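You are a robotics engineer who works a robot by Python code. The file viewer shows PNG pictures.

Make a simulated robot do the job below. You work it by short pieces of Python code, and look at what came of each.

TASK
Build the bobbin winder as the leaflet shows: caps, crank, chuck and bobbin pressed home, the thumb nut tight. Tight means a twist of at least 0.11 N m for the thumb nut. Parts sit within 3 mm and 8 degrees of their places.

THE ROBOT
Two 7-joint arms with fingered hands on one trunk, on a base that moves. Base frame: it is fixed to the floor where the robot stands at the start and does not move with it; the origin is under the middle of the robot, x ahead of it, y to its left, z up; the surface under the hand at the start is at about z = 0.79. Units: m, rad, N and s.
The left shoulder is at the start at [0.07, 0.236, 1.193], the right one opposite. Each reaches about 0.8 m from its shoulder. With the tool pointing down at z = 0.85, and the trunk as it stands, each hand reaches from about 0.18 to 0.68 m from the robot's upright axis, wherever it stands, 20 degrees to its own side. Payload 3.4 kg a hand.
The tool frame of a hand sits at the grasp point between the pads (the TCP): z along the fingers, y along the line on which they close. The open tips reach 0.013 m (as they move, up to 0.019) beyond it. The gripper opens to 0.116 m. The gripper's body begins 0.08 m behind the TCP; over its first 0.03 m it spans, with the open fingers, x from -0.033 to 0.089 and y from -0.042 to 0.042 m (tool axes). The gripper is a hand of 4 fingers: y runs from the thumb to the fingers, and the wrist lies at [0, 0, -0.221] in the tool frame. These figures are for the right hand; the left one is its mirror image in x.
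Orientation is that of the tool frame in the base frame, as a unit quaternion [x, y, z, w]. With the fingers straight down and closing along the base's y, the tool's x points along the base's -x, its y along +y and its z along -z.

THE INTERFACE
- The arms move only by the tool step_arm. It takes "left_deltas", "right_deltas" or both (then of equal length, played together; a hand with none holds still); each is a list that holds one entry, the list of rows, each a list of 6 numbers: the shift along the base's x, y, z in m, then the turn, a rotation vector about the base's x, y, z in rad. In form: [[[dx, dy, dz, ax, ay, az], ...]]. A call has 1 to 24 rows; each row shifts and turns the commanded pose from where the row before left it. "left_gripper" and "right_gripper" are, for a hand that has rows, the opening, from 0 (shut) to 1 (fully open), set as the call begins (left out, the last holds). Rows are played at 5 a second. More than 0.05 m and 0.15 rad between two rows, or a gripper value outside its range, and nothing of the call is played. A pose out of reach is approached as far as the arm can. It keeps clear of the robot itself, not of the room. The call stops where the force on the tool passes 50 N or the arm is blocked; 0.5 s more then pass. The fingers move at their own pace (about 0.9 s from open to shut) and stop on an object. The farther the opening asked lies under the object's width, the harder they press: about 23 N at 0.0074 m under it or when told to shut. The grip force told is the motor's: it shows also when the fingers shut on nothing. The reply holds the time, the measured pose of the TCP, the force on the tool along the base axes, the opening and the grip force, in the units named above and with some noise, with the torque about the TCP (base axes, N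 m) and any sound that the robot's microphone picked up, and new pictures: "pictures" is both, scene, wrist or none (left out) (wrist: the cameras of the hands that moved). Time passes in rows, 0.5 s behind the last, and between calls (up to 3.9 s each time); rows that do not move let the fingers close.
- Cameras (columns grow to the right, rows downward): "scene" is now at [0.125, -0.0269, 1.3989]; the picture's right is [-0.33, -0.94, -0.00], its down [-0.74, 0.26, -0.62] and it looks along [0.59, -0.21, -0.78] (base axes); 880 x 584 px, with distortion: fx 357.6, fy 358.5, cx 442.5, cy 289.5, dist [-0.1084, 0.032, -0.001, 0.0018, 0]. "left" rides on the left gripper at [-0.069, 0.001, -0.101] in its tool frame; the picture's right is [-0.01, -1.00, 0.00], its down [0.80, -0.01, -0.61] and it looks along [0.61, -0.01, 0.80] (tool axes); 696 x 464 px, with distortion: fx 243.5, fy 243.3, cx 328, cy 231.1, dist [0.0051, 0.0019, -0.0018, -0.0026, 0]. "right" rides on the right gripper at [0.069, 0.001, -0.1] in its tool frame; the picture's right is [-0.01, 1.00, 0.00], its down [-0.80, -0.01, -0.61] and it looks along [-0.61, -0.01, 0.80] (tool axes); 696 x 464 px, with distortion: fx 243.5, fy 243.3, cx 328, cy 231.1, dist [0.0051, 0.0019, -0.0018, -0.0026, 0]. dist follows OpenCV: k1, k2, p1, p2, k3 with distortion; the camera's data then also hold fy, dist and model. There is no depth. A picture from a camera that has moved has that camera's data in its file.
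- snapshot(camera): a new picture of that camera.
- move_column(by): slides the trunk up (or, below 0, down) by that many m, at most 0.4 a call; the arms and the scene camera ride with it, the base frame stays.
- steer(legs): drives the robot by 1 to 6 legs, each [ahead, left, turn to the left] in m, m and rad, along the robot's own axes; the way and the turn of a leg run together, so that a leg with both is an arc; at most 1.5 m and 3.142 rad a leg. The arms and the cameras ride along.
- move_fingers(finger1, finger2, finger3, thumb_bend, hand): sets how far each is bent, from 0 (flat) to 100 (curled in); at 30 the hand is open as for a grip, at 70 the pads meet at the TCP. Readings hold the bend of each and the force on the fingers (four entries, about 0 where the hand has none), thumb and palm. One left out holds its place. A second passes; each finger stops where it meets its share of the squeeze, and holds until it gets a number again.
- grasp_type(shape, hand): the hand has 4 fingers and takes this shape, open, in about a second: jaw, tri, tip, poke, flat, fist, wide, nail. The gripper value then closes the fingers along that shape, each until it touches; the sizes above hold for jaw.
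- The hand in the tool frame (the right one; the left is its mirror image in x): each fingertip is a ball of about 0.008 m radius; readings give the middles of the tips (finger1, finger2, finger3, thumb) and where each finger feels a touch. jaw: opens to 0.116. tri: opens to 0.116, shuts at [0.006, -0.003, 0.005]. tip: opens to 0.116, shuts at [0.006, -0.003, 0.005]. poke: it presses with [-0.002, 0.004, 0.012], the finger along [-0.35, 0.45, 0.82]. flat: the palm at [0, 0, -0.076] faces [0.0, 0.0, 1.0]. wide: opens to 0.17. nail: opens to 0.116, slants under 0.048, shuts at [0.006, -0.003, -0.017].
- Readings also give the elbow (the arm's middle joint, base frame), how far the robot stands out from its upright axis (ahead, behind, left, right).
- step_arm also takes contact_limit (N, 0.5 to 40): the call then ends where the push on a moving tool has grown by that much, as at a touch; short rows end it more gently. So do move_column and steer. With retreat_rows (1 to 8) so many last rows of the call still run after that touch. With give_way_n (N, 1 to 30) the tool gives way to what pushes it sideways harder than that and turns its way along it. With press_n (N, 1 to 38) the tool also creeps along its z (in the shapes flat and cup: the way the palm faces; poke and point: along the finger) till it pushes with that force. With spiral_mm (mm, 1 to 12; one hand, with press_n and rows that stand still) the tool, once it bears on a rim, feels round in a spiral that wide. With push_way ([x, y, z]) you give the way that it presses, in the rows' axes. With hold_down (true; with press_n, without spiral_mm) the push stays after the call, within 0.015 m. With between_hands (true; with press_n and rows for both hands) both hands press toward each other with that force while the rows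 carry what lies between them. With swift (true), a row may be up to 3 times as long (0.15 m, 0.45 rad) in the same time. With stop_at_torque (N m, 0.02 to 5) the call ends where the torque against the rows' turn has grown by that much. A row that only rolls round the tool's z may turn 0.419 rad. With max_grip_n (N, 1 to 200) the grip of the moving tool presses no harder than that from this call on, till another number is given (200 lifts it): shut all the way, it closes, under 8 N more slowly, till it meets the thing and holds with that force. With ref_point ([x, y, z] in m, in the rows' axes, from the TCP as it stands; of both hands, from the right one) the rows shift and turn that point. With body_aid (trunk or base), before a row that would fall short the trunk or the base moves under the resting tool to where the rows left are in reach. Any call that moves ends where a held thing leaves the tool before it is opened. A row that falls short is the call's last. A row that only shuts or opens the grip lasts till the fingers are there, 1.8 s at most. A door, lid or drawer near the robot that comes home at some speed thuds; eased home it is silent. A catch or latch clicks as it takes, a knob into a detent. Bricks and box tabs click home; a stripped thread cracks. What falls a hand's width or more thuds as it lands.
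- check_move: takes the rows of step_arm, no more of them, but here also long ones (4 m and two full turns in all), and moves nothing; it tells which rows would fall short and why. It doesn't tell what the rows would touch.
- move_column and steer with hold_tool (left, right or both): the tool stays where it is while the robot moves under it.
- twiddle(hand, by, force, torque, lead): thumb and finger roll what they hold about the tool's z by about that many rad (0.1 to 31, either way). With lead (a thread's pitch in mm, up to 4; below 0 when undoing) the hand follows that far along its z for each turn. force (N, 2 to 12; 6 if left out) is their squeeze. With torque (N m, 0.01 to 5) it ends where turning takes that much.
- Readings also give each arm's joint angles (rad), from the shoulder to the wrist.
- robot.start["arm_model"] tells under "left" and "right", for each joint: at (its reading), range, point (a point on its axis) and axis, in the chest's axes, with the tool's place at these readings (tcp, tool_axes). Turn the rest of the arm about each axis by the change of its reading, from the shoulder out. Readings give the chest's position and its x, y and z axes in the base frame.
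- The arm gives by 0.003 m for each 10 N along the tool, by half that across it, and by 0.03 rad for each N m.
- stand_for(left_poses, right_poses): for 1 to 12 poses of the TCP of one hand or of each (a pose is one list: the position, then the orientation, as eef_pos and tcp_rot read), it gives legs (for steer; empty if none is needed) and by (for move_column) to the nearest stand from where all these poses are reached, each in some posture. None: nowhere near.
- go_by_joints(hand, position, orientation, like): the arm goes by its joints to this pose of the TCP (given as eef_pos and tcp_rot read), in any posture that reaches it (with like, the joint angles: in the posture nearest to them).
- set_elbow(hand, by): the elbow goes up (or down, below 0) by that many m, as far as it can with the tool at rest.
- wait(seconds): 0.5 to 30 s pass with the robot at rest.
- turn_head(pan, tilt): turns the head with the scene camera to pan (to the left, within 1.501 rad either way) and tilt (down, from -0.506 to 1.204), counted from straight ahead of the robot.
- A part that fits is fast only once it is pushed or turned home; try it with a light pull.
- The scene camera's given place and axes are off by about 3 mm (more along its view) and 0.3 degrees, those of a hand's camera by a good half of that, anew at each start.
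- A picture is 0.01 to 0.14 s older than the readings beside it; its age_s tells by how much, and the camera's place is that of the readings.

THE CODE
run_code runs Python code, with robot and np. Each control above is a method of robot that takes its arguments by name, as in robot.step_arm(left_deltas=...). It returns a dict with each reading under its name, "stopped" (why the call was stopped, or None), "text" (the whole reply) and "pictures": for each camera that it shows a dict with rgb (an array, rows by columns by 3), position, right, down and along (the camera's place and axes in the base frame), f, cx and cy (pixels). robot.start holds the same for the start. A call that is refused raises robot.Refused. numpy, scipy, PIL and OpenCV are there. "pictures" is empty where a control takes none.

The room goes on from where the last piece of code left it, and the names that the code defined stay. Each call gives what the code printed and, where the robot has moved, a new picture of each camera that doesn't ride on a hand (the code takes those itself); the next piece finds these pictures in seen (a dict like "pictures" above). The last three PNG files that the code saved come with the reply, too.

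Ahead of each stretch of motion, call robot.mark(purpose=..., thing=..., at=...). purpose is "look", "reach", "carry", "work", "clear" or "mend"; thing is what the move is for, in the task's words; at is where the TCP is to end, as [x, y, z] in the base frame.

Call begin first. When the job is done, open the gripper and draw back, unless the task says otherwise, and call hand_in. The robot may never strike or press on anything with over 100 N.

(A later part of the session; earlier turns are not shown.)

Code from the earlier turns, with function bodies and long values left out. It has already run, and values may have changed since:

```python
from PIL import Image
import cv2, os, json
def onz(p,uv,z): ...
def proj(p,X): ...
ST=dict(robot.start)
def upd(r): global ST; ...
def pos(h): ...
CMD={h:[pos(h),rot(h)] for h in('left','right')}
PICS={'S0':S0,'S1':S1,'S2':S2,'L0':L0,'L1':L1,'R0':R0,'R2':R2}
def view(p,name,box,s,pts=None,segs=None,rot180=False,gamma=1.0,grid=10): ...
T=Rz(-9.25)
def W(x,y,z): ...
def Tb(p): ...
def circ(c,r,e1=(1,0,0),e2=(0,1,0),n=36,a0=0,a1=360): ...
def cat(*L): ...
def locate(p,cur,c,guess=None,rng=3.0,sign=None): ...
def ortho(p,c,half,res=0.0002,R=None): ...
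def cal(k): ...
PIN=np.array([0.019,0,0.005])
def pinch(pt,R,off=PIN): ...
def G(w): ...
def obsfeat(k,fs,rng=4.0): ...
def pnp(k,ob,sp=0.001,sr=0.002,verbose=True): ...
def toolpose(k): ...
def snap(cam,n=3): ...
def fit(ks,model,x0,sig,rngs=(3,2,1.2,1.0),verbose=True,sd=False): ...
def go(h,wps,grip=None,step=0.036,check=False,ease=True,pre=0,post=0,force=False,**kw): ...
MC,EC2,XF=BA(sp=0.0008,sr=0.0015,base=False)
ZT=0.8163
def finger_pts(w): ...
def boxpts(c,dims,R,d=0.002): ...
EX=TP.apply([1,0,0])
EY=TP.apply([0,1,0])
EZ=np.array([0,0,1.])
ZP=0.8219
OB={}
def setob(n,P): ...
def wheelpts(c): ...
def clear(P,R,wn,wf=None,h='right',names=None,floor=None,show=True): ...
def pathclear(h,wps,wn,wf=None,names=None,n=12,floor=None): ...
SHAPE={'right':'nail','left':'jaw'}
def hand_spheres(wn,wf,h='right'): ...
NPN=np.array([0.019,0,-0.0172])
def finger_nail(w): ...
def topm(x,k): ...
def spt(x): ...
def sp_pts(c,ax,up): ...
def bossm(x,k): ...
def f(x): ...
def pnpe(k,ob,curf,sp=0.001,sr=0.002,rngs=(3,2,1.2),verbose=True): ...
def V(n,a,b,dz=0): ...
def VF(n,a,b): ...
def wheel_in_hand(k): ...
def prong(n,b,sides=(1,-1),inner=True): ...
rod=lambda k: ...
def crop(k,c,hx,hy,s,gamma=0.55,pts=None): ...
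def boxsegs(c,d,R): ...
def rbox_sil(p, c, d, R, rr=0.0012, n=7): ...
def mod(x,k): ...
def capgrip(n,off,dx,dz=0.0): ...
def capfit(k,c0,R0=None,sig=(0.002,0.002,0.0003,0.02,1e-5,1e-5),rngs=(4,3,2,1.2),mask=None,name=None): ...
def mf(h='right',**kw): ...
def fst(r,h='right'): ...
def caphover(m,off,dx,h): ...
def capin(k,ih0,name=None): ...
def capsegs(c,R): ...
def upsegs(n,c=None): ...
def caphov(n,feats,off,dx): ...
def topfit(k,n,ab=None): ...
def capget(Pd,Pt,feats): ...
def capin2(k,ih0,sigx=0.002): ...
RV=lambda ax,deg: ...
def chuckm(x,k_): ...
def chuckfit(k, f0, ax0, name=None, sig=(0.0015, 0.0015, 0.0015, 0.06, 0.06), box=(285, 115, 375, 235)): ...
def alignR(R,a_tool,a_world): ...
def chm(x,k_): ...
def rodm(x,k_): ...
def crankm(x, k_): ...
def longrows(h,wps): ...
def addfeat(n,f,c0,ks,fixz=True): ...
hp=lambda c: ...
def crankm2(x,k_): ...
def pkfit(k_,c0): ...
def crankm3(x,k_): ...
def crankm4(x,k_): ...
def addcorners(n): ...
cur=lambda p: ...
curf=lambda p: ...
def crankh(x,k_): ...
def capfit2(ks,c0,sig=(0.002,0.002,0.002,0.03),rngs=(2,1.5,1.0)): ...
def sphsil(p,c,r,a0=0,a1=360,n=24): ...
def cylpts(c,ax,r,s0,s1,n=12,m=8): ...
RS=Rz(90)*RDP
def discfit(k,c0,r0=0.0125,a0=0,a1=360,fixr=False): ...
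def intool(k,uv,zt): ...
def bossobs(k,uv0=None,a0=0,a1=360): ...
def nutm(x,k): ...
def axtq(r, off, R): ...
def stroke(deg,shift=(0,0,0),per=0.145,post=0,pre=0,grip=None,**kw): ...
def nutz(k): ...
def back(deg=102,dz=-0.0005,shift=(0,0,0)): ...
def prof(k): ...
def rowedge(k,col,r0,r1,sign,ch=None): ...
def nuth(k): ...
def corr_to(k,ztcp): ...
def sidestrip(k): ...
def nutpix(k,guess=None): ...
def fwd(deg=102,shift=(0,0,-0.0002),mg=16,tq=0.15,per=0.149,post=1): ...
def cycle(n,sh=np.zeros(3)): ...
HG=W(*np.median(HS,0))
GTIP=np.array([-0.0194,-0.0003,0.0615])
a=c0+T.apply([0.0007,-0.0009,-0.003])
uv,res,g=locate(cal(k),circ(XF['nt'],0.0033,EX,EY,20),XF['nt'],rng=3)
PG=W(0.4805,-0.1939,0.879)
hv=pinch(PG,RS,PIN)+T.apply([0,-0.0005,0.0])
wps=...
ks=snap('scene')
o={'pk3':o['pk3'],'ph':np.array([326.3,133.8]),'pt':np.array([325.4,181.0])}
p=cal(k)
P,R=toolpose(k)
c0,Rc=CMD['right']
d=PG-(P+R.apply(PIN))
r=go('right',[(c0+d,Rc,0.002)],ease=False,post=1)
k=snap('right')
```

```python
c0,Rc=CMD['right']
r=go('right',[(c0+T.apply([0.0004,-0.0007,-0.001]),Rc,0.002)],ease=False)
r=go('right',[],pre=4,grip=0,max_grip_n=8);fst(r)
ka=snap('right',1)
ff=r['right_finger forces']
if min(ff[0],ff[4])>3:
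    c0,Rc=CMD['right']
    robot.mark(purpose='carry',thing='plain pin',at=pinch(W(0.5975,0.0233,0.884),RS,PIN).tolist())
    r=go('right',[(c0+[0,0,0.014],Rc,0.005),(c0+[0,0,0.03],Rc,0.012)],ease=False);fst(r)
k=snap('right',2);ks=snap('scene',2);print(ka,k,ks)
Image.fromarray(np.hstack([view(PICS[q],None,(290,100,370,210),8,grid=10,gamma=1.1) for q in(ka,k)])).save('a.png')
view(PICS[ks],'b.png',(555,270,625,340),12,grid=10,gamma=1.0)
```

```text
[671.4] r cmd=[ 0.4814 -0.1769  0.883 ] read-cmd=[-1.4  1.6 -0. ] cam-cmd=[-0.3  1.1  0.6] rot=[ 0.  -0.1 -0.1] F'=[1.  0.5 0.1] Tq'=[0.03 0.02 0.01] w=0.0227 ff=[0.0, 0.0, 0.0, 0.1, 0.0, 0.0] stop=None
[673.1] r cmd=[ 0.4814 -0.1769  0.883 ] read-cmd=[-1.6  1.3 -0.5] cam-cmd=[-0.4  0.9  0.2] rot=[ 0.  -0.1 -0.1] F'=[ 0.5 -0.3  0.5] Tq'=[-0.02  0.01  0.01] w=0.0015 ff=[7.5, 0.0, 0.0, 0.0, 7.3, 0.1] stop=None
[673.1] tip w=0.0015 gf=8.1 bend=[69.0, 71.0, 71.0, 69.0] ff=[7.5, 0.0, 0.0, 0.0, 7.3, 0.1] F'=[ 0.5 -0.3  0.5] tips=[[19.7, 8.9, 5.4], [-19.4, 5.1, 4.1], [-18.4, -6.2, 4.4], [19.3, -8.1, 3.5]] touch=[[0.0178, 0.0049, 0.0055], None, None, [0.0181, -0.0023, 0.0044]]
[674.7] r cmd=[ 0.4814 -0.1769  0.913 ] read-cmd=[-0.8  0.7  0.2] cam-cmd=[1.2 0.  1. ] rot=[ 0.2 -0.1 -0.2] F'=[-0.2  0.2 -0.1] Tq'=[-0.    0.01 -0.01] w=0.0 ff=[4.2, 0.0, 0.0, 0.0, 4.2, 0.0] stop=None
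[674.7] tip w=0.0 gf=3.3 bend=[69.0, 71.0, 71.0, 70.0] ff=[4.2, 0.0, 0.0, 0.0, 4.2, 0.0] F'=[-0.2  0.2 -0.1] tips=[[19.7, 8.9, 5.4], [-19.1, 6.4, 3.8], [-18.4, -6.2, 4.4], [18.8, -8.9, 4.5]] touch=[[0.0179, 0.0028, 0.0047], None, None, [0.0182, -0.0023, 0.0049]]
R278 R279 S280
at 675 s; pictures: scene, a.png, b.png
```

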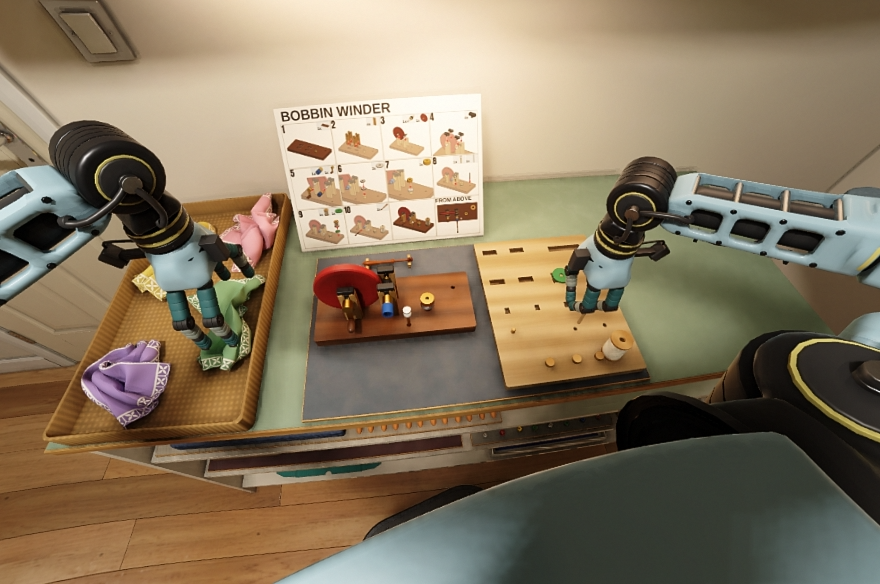

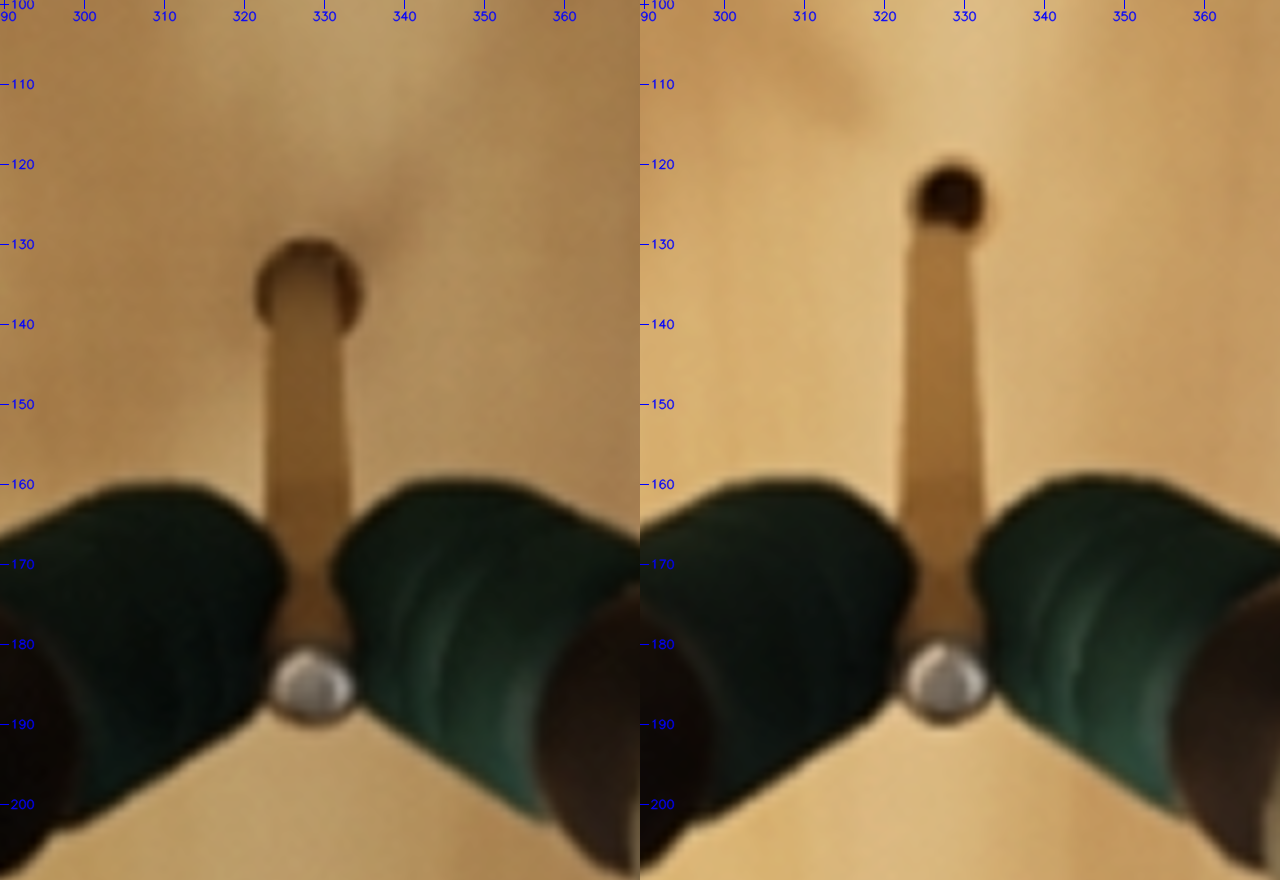

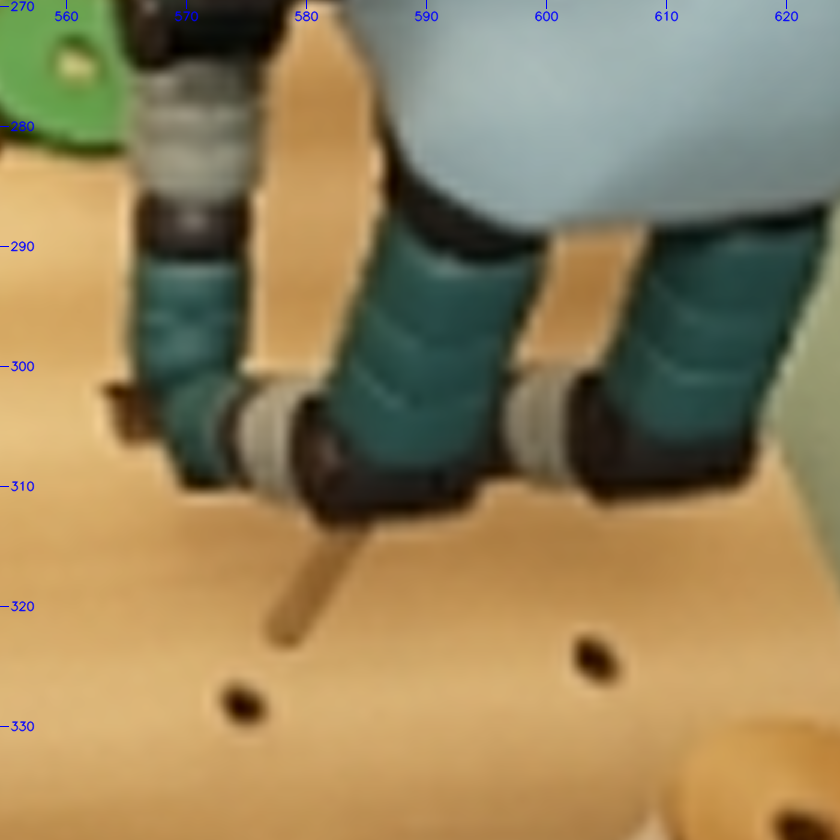

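```python
OB.pop('pin',None)
PTIP=intool('R279',(327.0,131.6),0.0772);print(PTIP,intool('R278',(328.1,135.6),0.0672),intool('R279',(327.7,185),-0.004))
c0,Rc=CMD['right']
tgt=pinch(XF['hS']*[1,1,0]+[0,0,ZP+0.005],RS,PTIP)+T.apply([-0.0004,0,-0.0005])
wps=[(tgt+T.apply([-0.015,-0.028,0.008]),RS),(tgt,RS,0.014)]
print(pathclear('right',wps,0.0,0.0))
r=go('right',wps,post=1);fst(r)
k=snap('right',2);ks=snap('scene',4);print(k,ks)
view(PICS[k],'a.png',(295,105,360,200),10,grid=10,gamma=0.9)
c=proj(cal(ks),XF['hS'])[0];view(PICS[ks],'b.png',(c[0]-20,c[1]-25,c[0]+20,c[1]+10),20,grid=5,gamma=0.8)
```

```text
[ 0.0195 -0.0002  0.0772] [0.0197 0.0006 0.0672] [ 0.0188  0.0006 -0.004 ]
{}
[677.7] r cmd=[0.5969 0.0428 0.9036] read-cmd=[0.2 1.9 1. ] cam-cmd=[2.  0.1 1.2] rot=[ 0.2 -0.1 -0.1] F'=[-0.3 -0.4 -0.4] Tq'=[-0.04  0.01  0.03] w=0.0007 ff=[4.0, 0.0, 0.0, 0.0, 4.0, 0.1] stop=None
[677.7] tip w=0.0007 gf=3.1 bend=[69.0, 71.0, 71.0, 70.0] ff=[4.0, 0.0, 0.0, 0.0, 4.0, 0.1] F'=[-0.3 -0.4 -0.4] tips=[[18.8, 9.0, 4.3], [-19.1, 6.4, 3.8], [-19.7, -6.9, 3.9], [18.5, -7.9, 4.8]] touch=[[0.0184, 0.0046, 0.0055], None, None, [0.0187, -0.0018, 0.005]]
R281 S282
at 678 s; pictures: scene, a.png, b.png
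```

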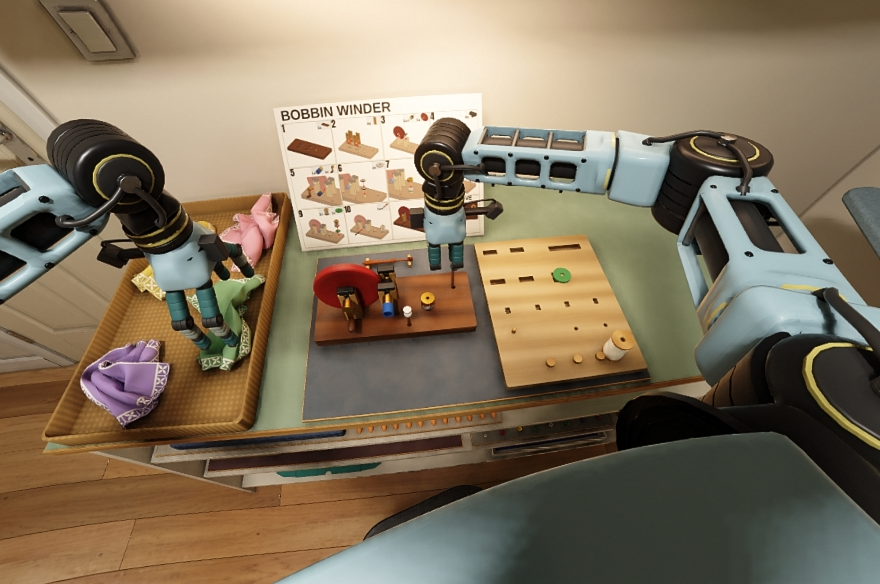

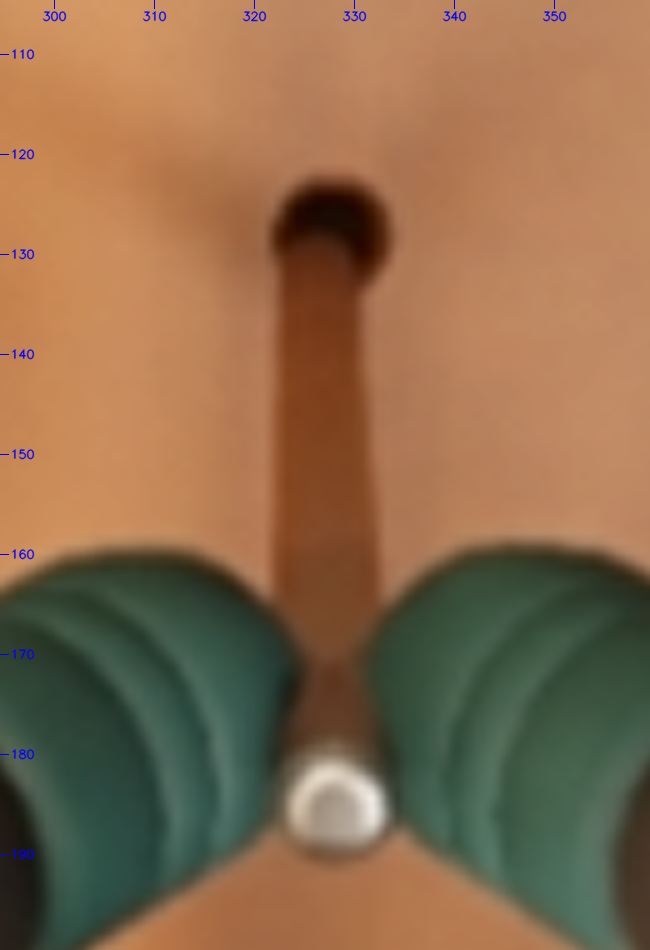

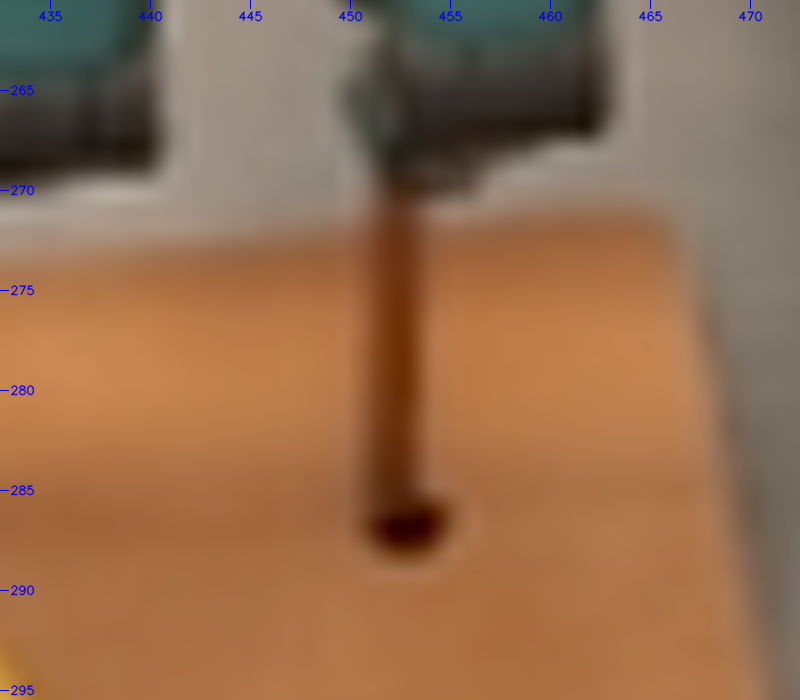

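```python
c0,Rc=CMD['right']
a=c0+T.apply([-0.001,-0.0014,-0.0025])
r=go('right',[(a,Rc,0.003),(a+[0,0,-0.017],Rc,0.002)],ease=False,post=1,contact_limit=2.2);fst(r);print(r['stopped'])
k=snap('right',2);print(k)
uv,res,g=locate(cal(k),circ(XF['hS'],0.0042,EX,EY,20,160,380),XF['hS'],rng=3)
view(PICS[k],'a.png',(295,105,360,200),10,grid=10,gamma=0.9)
print(Tb(pos('right')))
```

```text
[680.5] r cmd=[0.5959 0.0414 0.8841] read-cmd=[0.1 1.1 3. ] cam-cmd=[1.1 1.6 3.7] rot=[ 0.  -0.1 -0.3] F'=[ 0.6 -0.3  0.5] Tq'=[ 0.   -0.01 -0.01] w=0.0008 ff=[4.2, 0.0, 0.0, 0.0, 4.3, 0.0] stop=stopped in row 12 (right hand): the force on the tool changed by as mu
[680.5] tip w=0.0008 gf=4.2 bend=[69.0, 71.0, 71.0, 70.0] ff=[4.2, 0.0, 0.0, 0.0, 4.3, 0.0] F'=[ 0.6 -0.3  0.5] tips=[[19.2, 9.6, 4.2], [-19.1, 6.4, 3.8], [-19.7, -6.9, 3.9], [18.5, -7.9, 4.8]] touch=[[0.0171, 0.0029, 0.005], None, None, [0.0171, -0.0028, 0.0046]]
stopped in row 12 (right hand): the force on the tool changed by as much as was asked; the commanded pose now lies on the row's line, as far along as the tool got
R283
[0.596  0.0426 0.8871]
at 681 s; pictures: scene, a.png
```

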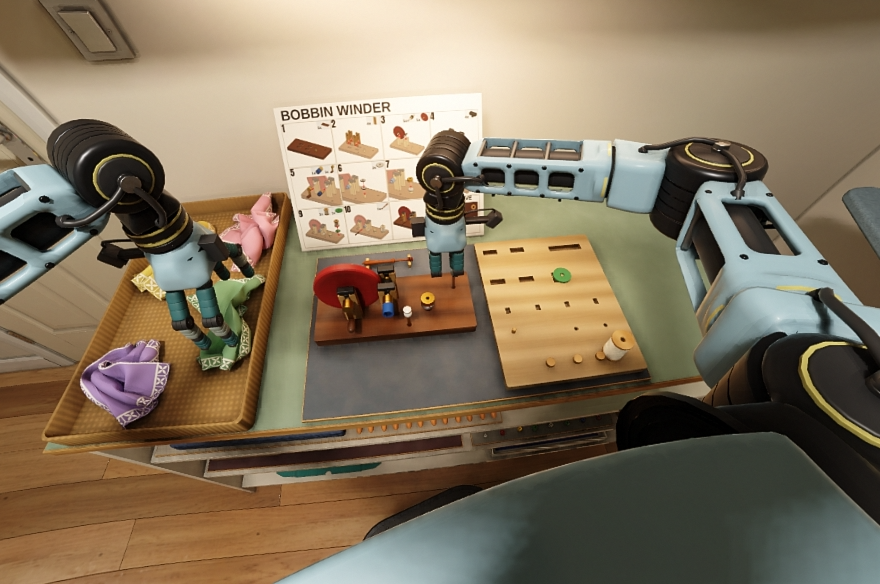

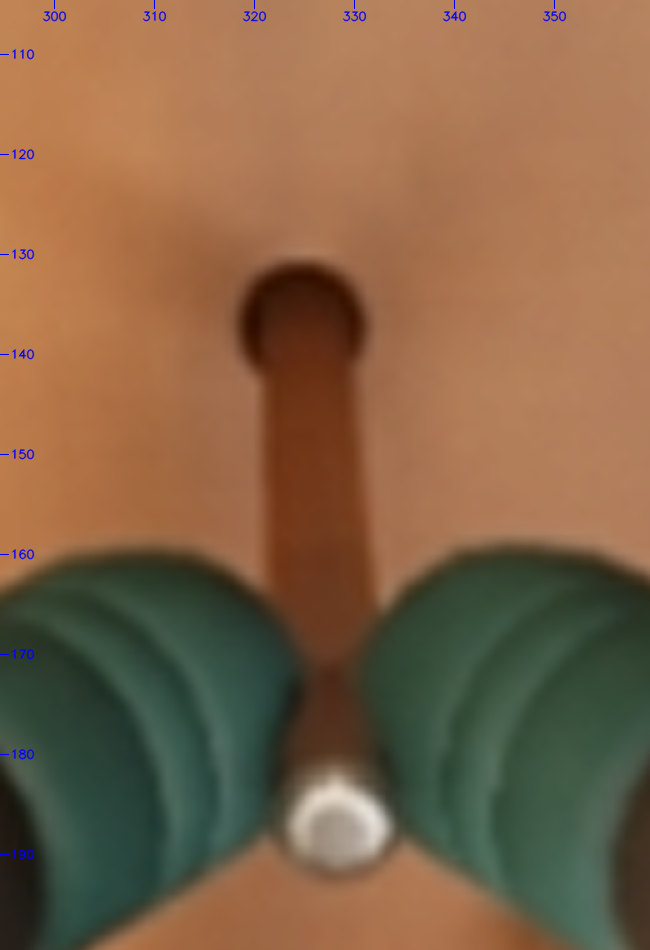

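```python
ims=[]
for q in['R275','S282']:
    if q[0]=='S': pnp(q,obsfeat(q,['pk1','pk2','pk3','tNL','tNR'],rng=3),sp=0.003,sr=0.005,verbose=False)
    a,Gd=ortho(cal(q),W(0.605,-0.205,ZT+0.001),0.07,res=0.0002);a=np.ascontiguousarray(a)
    for i in range(0,701,50):
        cv2.line(a,(i,0),(i,10),(0,0,255),1);cv2.putText(a,f'{-0.135-i*0.0002:.3f}',(i-20,22),0,0.35,(0,0,255),1)
        cv2.line(a,(0,i),(10,i),(0,0,255),1);cv2.putText(a,f'{0.675-i*0.0002:.3f}',(12,i+4),0,0.35,(0,0,255),1)
    ims.append(a)
Image.fromarray(np.hstack(ims)).save('a.png')
```

```text
at 681 s; pictures: a.png
```

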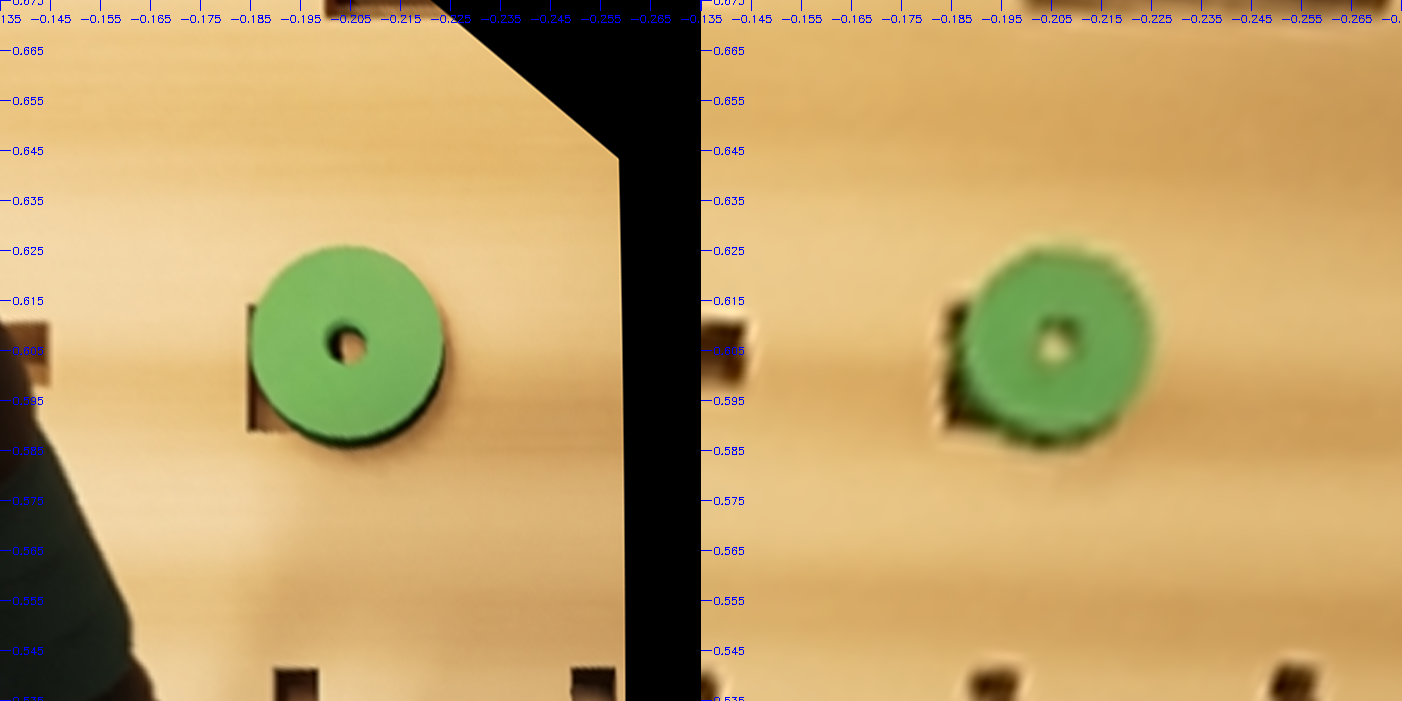

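```python
HS_=XF['hS']*[1,1,0]
setob('pin',cylpts(HS_,EZ,0.003,ZP,0.8925,8,16))
FELT=W(0.6048,-0.2045,ZT)
c0,Rc=CMD['right']
hv=pinch(FELT+[0,0,0.06],RS,NPN)
wps=[(c0+T.apply([0.0012,0,0.006]),Rc,0.003),(c0+T.apply([0.0012,-0.004,0.03]),Rc),(hv+T.apply([0,0.07,0.05]),RS),(hv,RS)]
print(pathclear('right',wps,0.026))
robot.mark(purpose='clear',thing='plain pin',at=wps[1][0].tolist())
r=go('right',wps[:2],grip=G(0.026),pre=2,ease=False,max_grip_n=200)
robot.mark(purpose='reach',thing='felt',at=pinch(FELT+[0,0,0.0092],RS,NPN).tolist())
r=go('right',wps[2:])
r=upd(robot.grasp_type(shape='nail',hand='right'));SHAPE['right']='nail'
k=snap('right');ks=snap('scene');print(k,ks)
view(PICS[k],'a.png',(0,0,696,464),1.6,grid=50,gamma=1.0,pts=[XF[n] for n in['pk1','pk2','pk3','tNR','tFR','tNL','tFL','ph']]+[FELT])
view(PICS[ks],'b.png',(300,240,490,350),5,grid=20,gamma=0.9)
```

```text
{'pin': 9.3}
[683.2] r cmd=[0.5977 0.0388 0.9175] read-cmd=[ 0.3 -1.4 -0.4] cam-cmd=[ 0.6 -0.9  0.7] rot=[ 0.3 -0.2 -0. ] F'=[ 0.6 -0.4  1. ] Tq'=[0.02 0.   0.01] w=0.0267 ff=[0.1, 0.0, 0.0, 0.0, 0.1, 0.0] stop=None
[686.4] r cmd=[ 0.6047 -0.1855  0.8591] read-cmd=[-1.4 -0.5 -2. ] cam-cmd=[-1.2 -0.5 -1. ] rot=[ 0.1 -0.1 -0.1] F'=[-0.9 -1.   0.2] Tq'=[-0.    0.02 -0.01] w=0.0266 ff=[0.0, 0.0, 0.0, 0.0, 0.0, 0.0] stop=None
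R284 S285
at 687 s; pictures: scene, a.png, b.png
```

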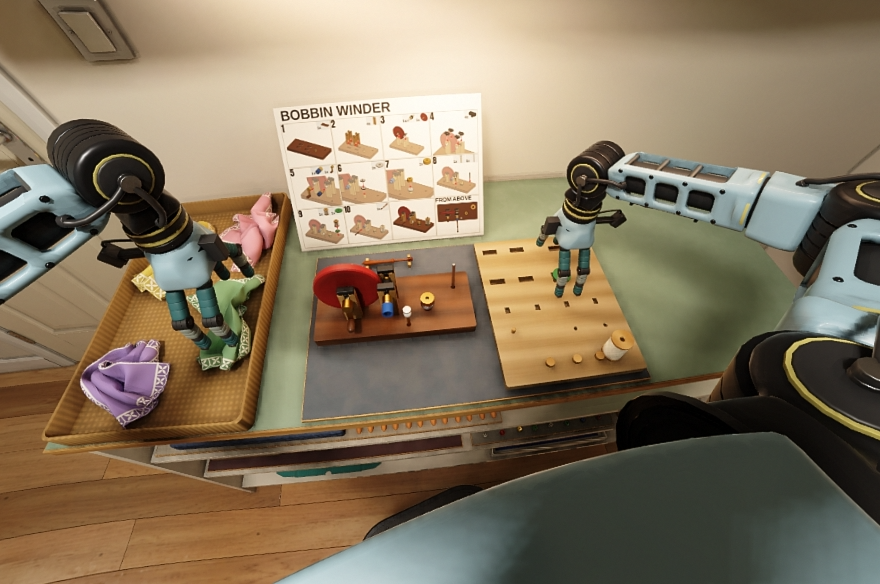

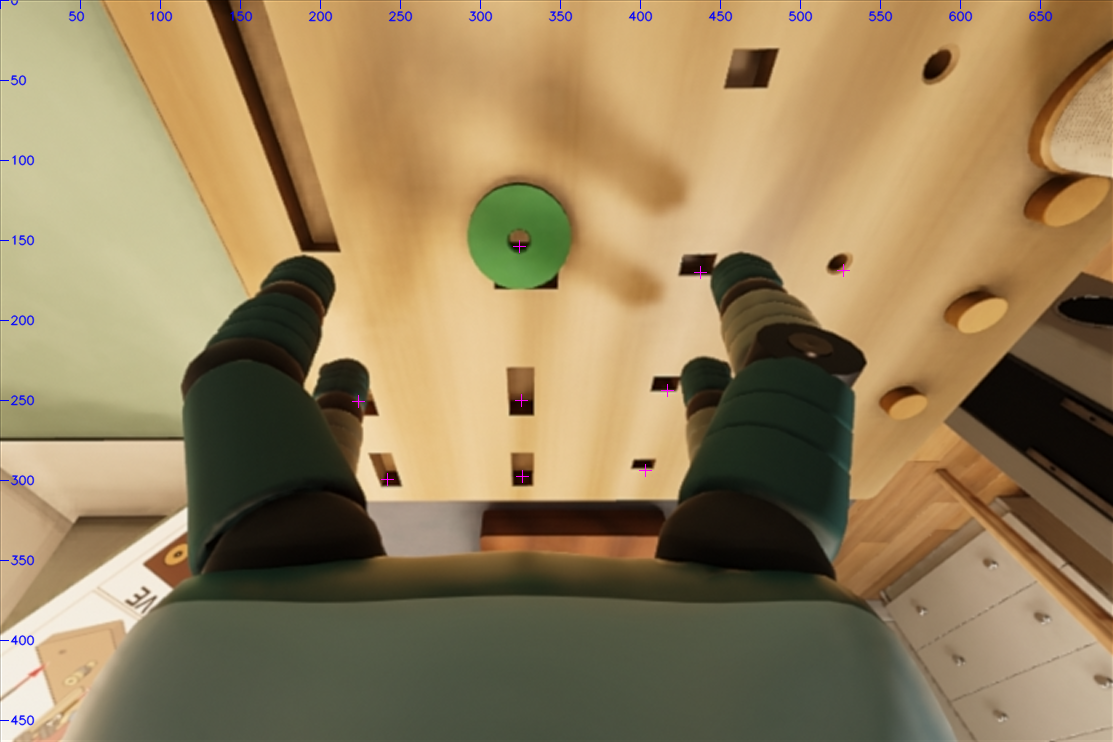

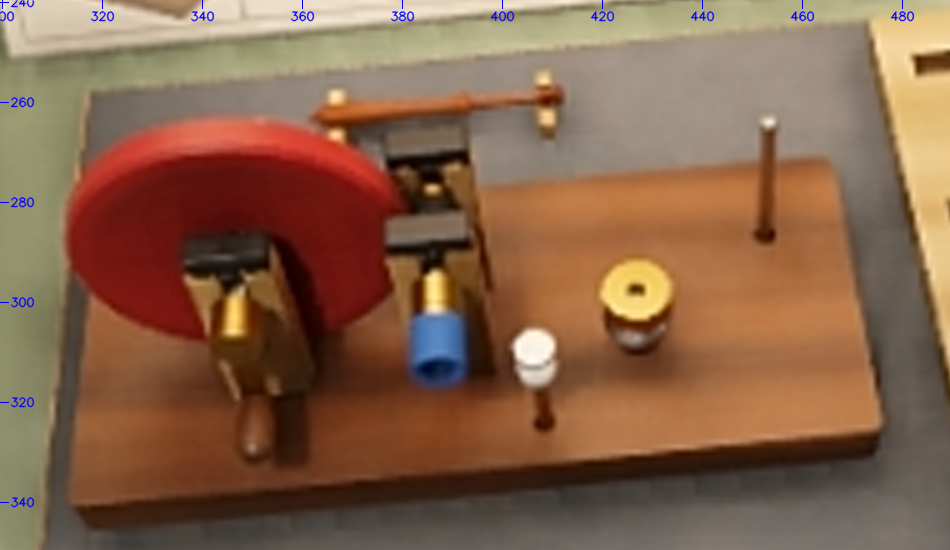

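```python
pnp(k,obsfeat(k,['pk1','pk2','pk3','tNR','tNL'],rng=4),sp=0.002,sr=0.004);p=cal(k);P,R=toolpose(k)
x=fit([k],lambda x,k_:cat(circ(W(x[0],x[1],ZT+0.003),x[2],EX,EY,40),circ(W(x[0],x[1],ZT+0.003),x[3],EX,EY,16)),[0.6048,-0.2047,0.019,0.0042],[0.002,0.002,0.001,0.001],sd=True);print(x)
FELT=W(x[0],x[1],ZT)
print(Tb(P),np.degrees(Tb((R*RS.inv()).as_rotvec())))
c0,Rc=CMD['right'];dR=RS*R.inv()
tgt=c0+(pinch(FELT+[0,0,0.0092+0.003],RS,NPN)-P)
r=go('right',[(tgt+[0,0,0.02],dR*Rc,0.009),(tgt,dR*Rc,0.01)],grip=G(0.042),ease=False,pre=1,post=1);fst(r)
k=snap('right');print(k)
pnp(k,obsfeat(k,['tNR','tNL'],rng=4),sp=0.0015,sr=0.002)
p=cal(k);P,R=toolpose(k);print('pinch',Tb(P+R.apply(NPN)))
view(p,'a.png',(220,110,440,290),4.5,grid=20,gamma=1.0,segs=[circ(FELT+[0,0,0.003],x[2])[0]],pts=[P+R.apply(t) for t in ST['right_fingertips']])
```

```text
R284 pnp shift T-frame mm [0.04 0.71 1.42] deg [-0.01  0.03 -0.04] {'pk1': [0.1, 0.0], 'pk2': [-0.0, -0.0], 'pk3': [0.0, 0.0], 'tNR': [-0.1, 0.1], 'tNL': [-0.1, -0.2]}
med res px 0.15 n 56 sd [0.1  0.09 0.08 0.14]
[ 0.6046 -0.2045  0.019   0.0041]
[ 0.6028 -0.1859  0.8602] [ 0.0519 -0.0689 -0.0999]
[690.6] r cmd=[ 0.6065 -0.1851  0.8102] read-cmd=[-0.4 -1.6  1.1] cam-cmd=[ 0.6 -1.7  0.5] rot=[ 0.2 -0.1 -0.2] F'=[ 0.7 -0.1 -0.2] Tq'=[ 0.    0.04 -0.01] w=0.0432 ff=[0.0, 0.0, 0.0, 0.0, 0.0, 0.0] stop=None
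[690.6] nail w=0.0432 gf=0.1 bend=[60.0, 60.0, 60.0, 48.0] ff=[0.0, 0.0, 0.0, 0.0, 0.0, 0.0] F'=[ 0.7 -0.1 -0.2] tips=[[19.0, 27.4, -15.0], [-18.5, 26.6, -14.9], [-19.4, -27.0, -14.7], [19.6, -28.0, -14.7]] touch=None
R286
R286 pnp shift T-frame mm [-0.65  2.31  0.24] deg [-0.03  0.01 -0.05] {'tNR': [0.4, 0.6], 'tNL': [-1.7, -2.1]}
pinch [ 0.6065 -0.2035  0.8281]
at 691 s; pictures: scene, a.png
```

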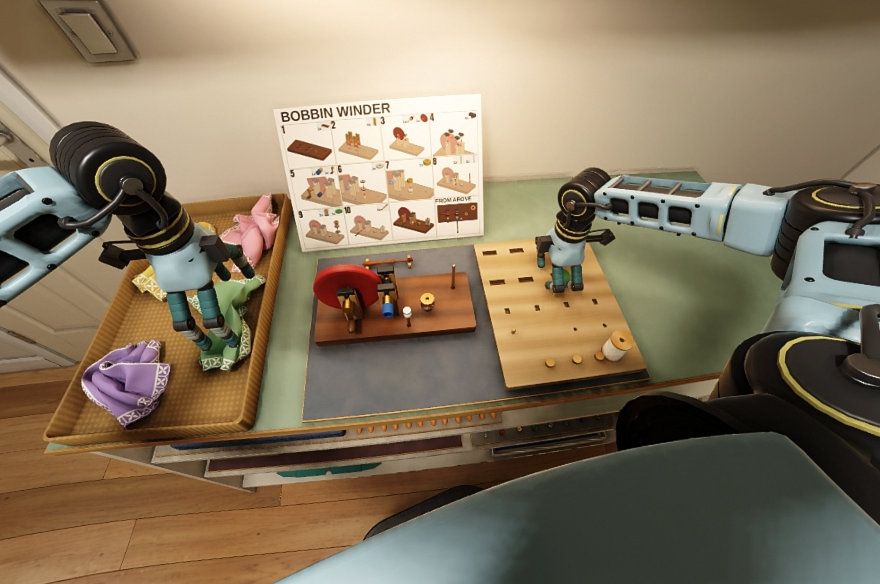

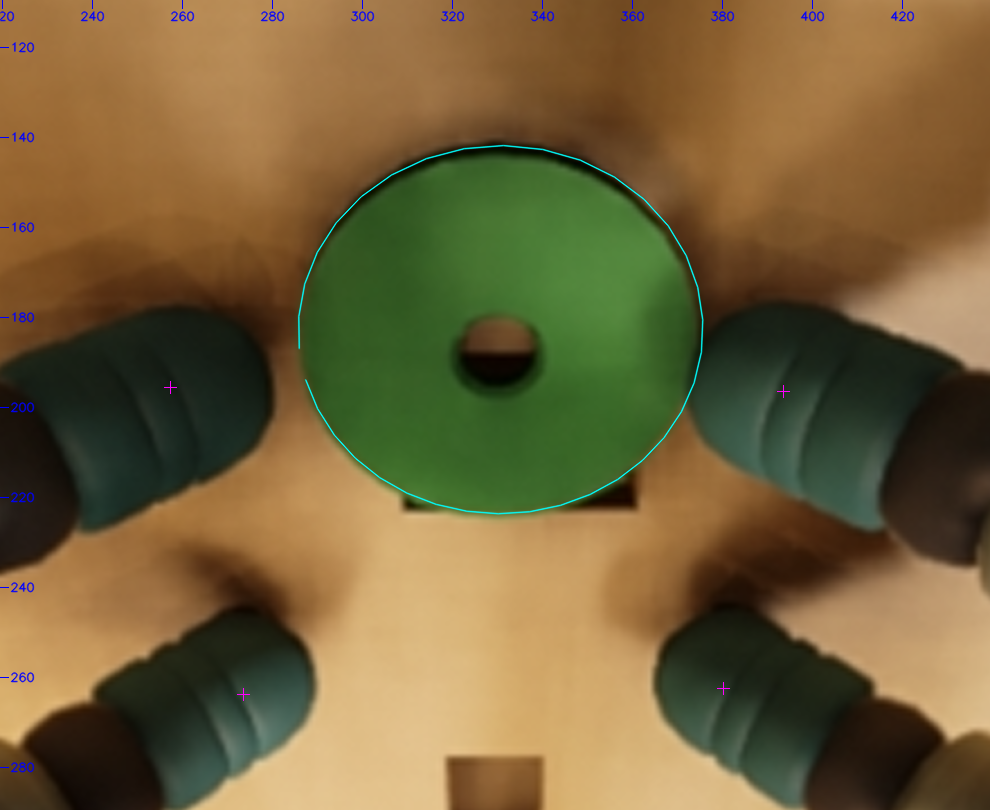

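```python
c0,Rc=CMD['right']
r=go('right',[(c0+T.apply([-0.0017,-0.0002,-0.0005]),Rc,0.003)],ease=False)
r=go('right',[],pre=4,press_n=3);fst(r)
r=go('right',[],pre=7,grip=0,max_grip_n=5,press_n=3);fst(r)
ff=r['right_finger forces'];ka=snap('right',1)
if min(ff[0],ff[4])>2.5:
    c0,Rc=CMD['right']
    robot.mark(purpose='carry',thing='felt',at=pinch(HS_+[0,0,ZP+0.017],RS,NPN).tolist())
    r=go('right',[(c0+[0,0,0.016],Rc,0.008)],ease=False);fst(r)
k=snap('right',1);print(ka,k)
Image.fromarray(np.hstack([view(PICS[q],None,(255,125,400,275),5,grid=20,gamma=1.0) for q in(ka,k)])).save('a.png')
```

```text
[691.2] r cmd=[ 0.6048 -0.1853  0.8097] read-cmd=[-0.1 -0.1  0.4] cam-cmd=[1.1 0.3 0. ] rot=[ 0.2 -0.2 -0.2] F'=[0.2 0.8 0.8] Tq'=[-0.02  0.03 -0.02] w=0.043 ff=[0.2, 0.4, 0.1, 0.1, 0.1, 0.1] stop=None
[692.2] r cmd=[ 0.6048 -0.1853  0.8097] read-cmd=[-0.2 -0.  -0.1] cam-cmd=[ 1.   0.3 -0.3] rot=[ 0.1 -0.2 -0.2] F'=[-0.9 -0.   2.4] Tq'=[-0.01 -0.   -0.03] w=0.042 ff=[0.9, 0.0, 0.5, 0.0, 0.8, 0.0] stop=None
[692.2] nail w=0.042 gf=0.1 bend=[60.0, 60.0, 60.0, 48.0] ff=[0.9, 0.0, 0.5, 0.0, 0.8, 0.0] F'=[-0.9 -0.   2.4] tips=[[19.0, 27.4, -15.0], [-19.4, 26.5, -16.2], [-19.4, -27.0, -14.7], [19.6, -28.0, -14.7]] touch=[[0.0187, 0.025, -0.0064], None, [-0.0178, -0.0264, -0.0065], [0.0178, -0.0258, -0.0064]]
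[694.3] r cmd=[ 0.6051 -0.1852  0.8095] read-cmd=[-0.2 -1.3 -1.5] cam-cmd=[ 0.3 -1.6  0.4] rot=[0.  0.1 0. ] F'=[1.2 0.7 3.2] Tq'=[-0.03 -0.    0.03] w=0.0163 ff=[2.0, 0.1, 0.0, 0.0, 3.0, 0.0] stop=None
[694.3] nail w=0.0163 gf=4.8 bend=[66.0, 76.0, 75.0, 48.0] ff=[2.0, 0.1, 0.0, 0.0, 3.0, 0.0] F'=[1.2 0.7 3.2] tips=[[18.9, 21.2, -17.8], [-18.9, 6.4, -17.1], [-19.6, -6.4, -16.6], [18.8, -20.4, -18.0]] touch=[[0.0182, 0.0182, -0.0096], None, None, [0.0198, -0.0194, -0.0102]]
R287 R288
at 694 s; pictures: scene, a.png
```

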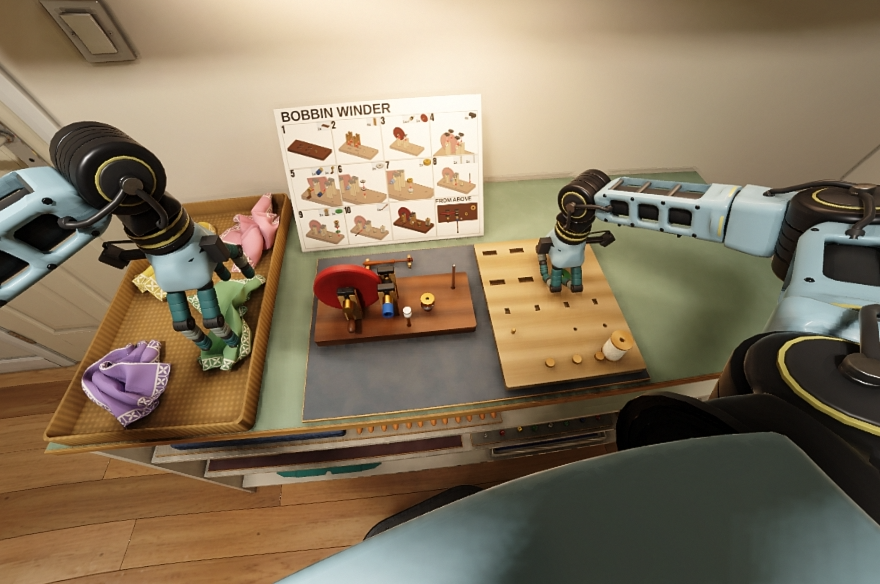

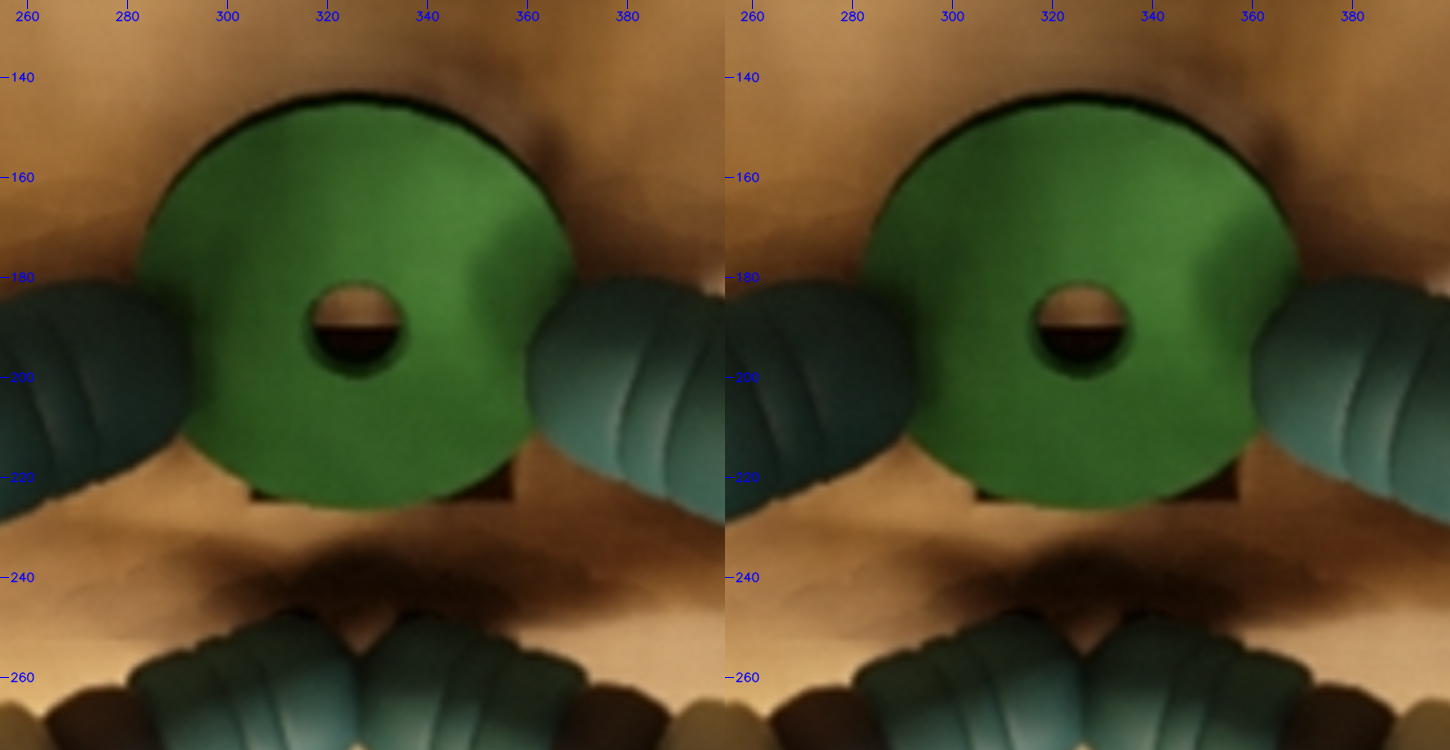

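```python
c0,Rc=CMD['right']
robot.mark(purpose='carry',thing='felt',at=pinch(HS_+[0,0,ZP+0.017],RS,NPN).tolist())
r=go('right',[(c0+[0,0,0.014],Rc,0.007)],ease=False);fst(r)
k=snap('right',1);print(k)
view(PICS[k],'a.png',(255,115,400,275),6,grid=20,gamma=1.0)
```

```text
[695.4] r cmd=[ 0.6052 -0.1866  0.823 ] read-cmd=[-0.7  0.8 -1.8] cam-cmd=[-0.7  0.3 -1.1] rot=[ 0.2  0.1 -0.1] F'=[-0.2 -0.  -0.1] Tq'=[-0.03 -0.   -0.02] w=0.0163 ff=[4.9, 0.0, 0.1, 0.0, 4.8, 0.0] stop=None
[695.4] nail w=0.0163 gf=4.8 bend=[65.0, 77.0, 76.0, 48.0] ff=[4.9, 0.0, 0.1, 0.0, 4.8, 0.0] F'=[-0.2 -0.  -0.1] tips=[[19.0, 21.1, -17.2], [-18.9, 5.9, -17.6], [-19.1, -7.1, -18.1], [19.8, -19.5, -18.3]] touch=[[0.017, 0.0193, -0.0092], None, None, [0.0207, -0.0183, -0.0089]]
R289
at 695 s; pictures: scene, a.png
```

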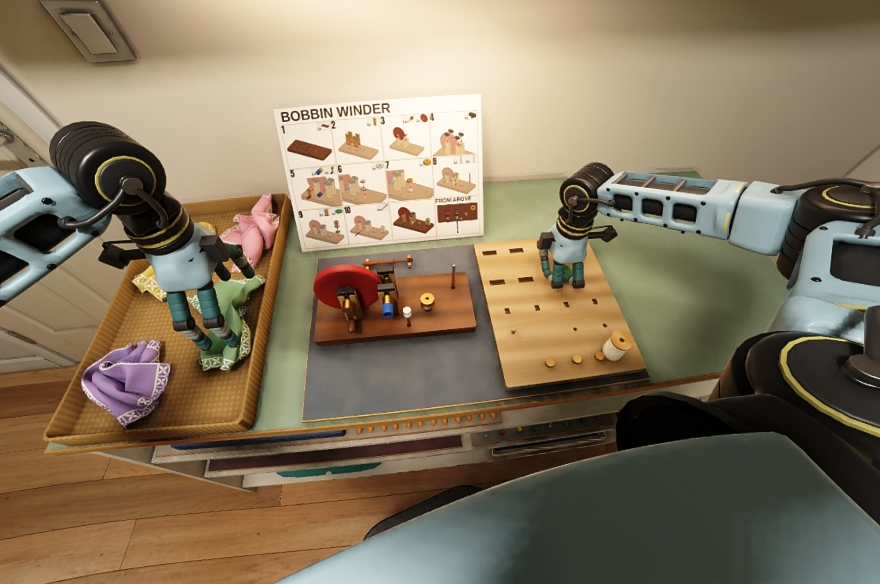

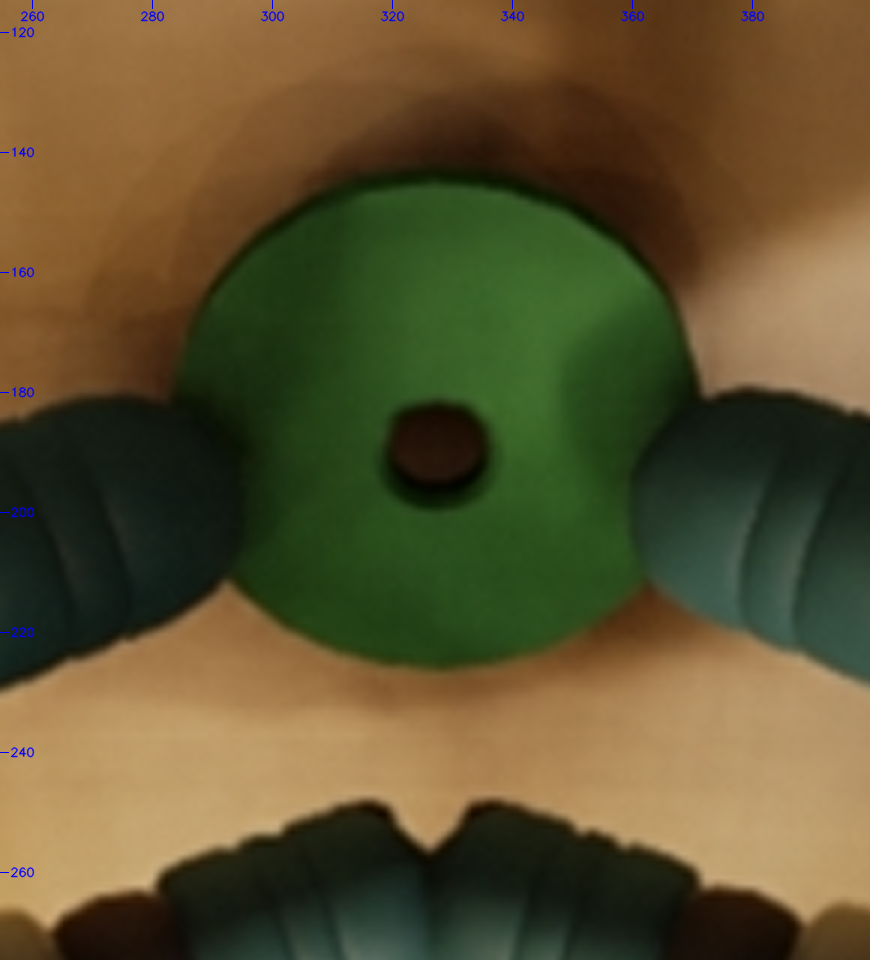

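```python
IFH=intool('R289',(327.3,190.3),-0.0113);print(IFH)
kl=snap('left',4);pl=cal(kl);ks='S285'
pnp(ks,obsfeat(ks,['pk1','tNL','tNR','tFL'],rng=3),sp=0.003,sr=0.005);ps=cal(ks)
c=proj(pl,HS_+[0,0,0.86])[0]
sg=[circ(HS_+[0,0,0.8925],0.003)[0],circ(HS_+[0,0,ZP],0.004)[0]]
a=view(pl,None,(c[0]-20,c[1]-25,c[0]+20,c[1]+25),16,grid=10,gamma=0.8,segs=sg)
c=proj(ps,HS_+[0,0,0.86])[0];b=view(ps,None,(c[0]-12,c[1]-16,c[0]+12,c[1]+16),25,grid=5,gamma=0.8,segs=sg)
Image.fromarray(np.hstack([a[:790],b[:790]])).save('a.png')
```

```text
[ 0.0201  0.0004 -0.0113]
S285 pnp shift T-frame mm [ 0.25 -0.35  0.  ] deg [-0.05  0.03  0.08] {'pk1': [0.1, 0.0], 'tNL': [-0.0, -0.1], 'tNR': [-0.0, -0.1], 'tFL': [-0.1, 0.2]}
at 695 s; pictures: a.png
```

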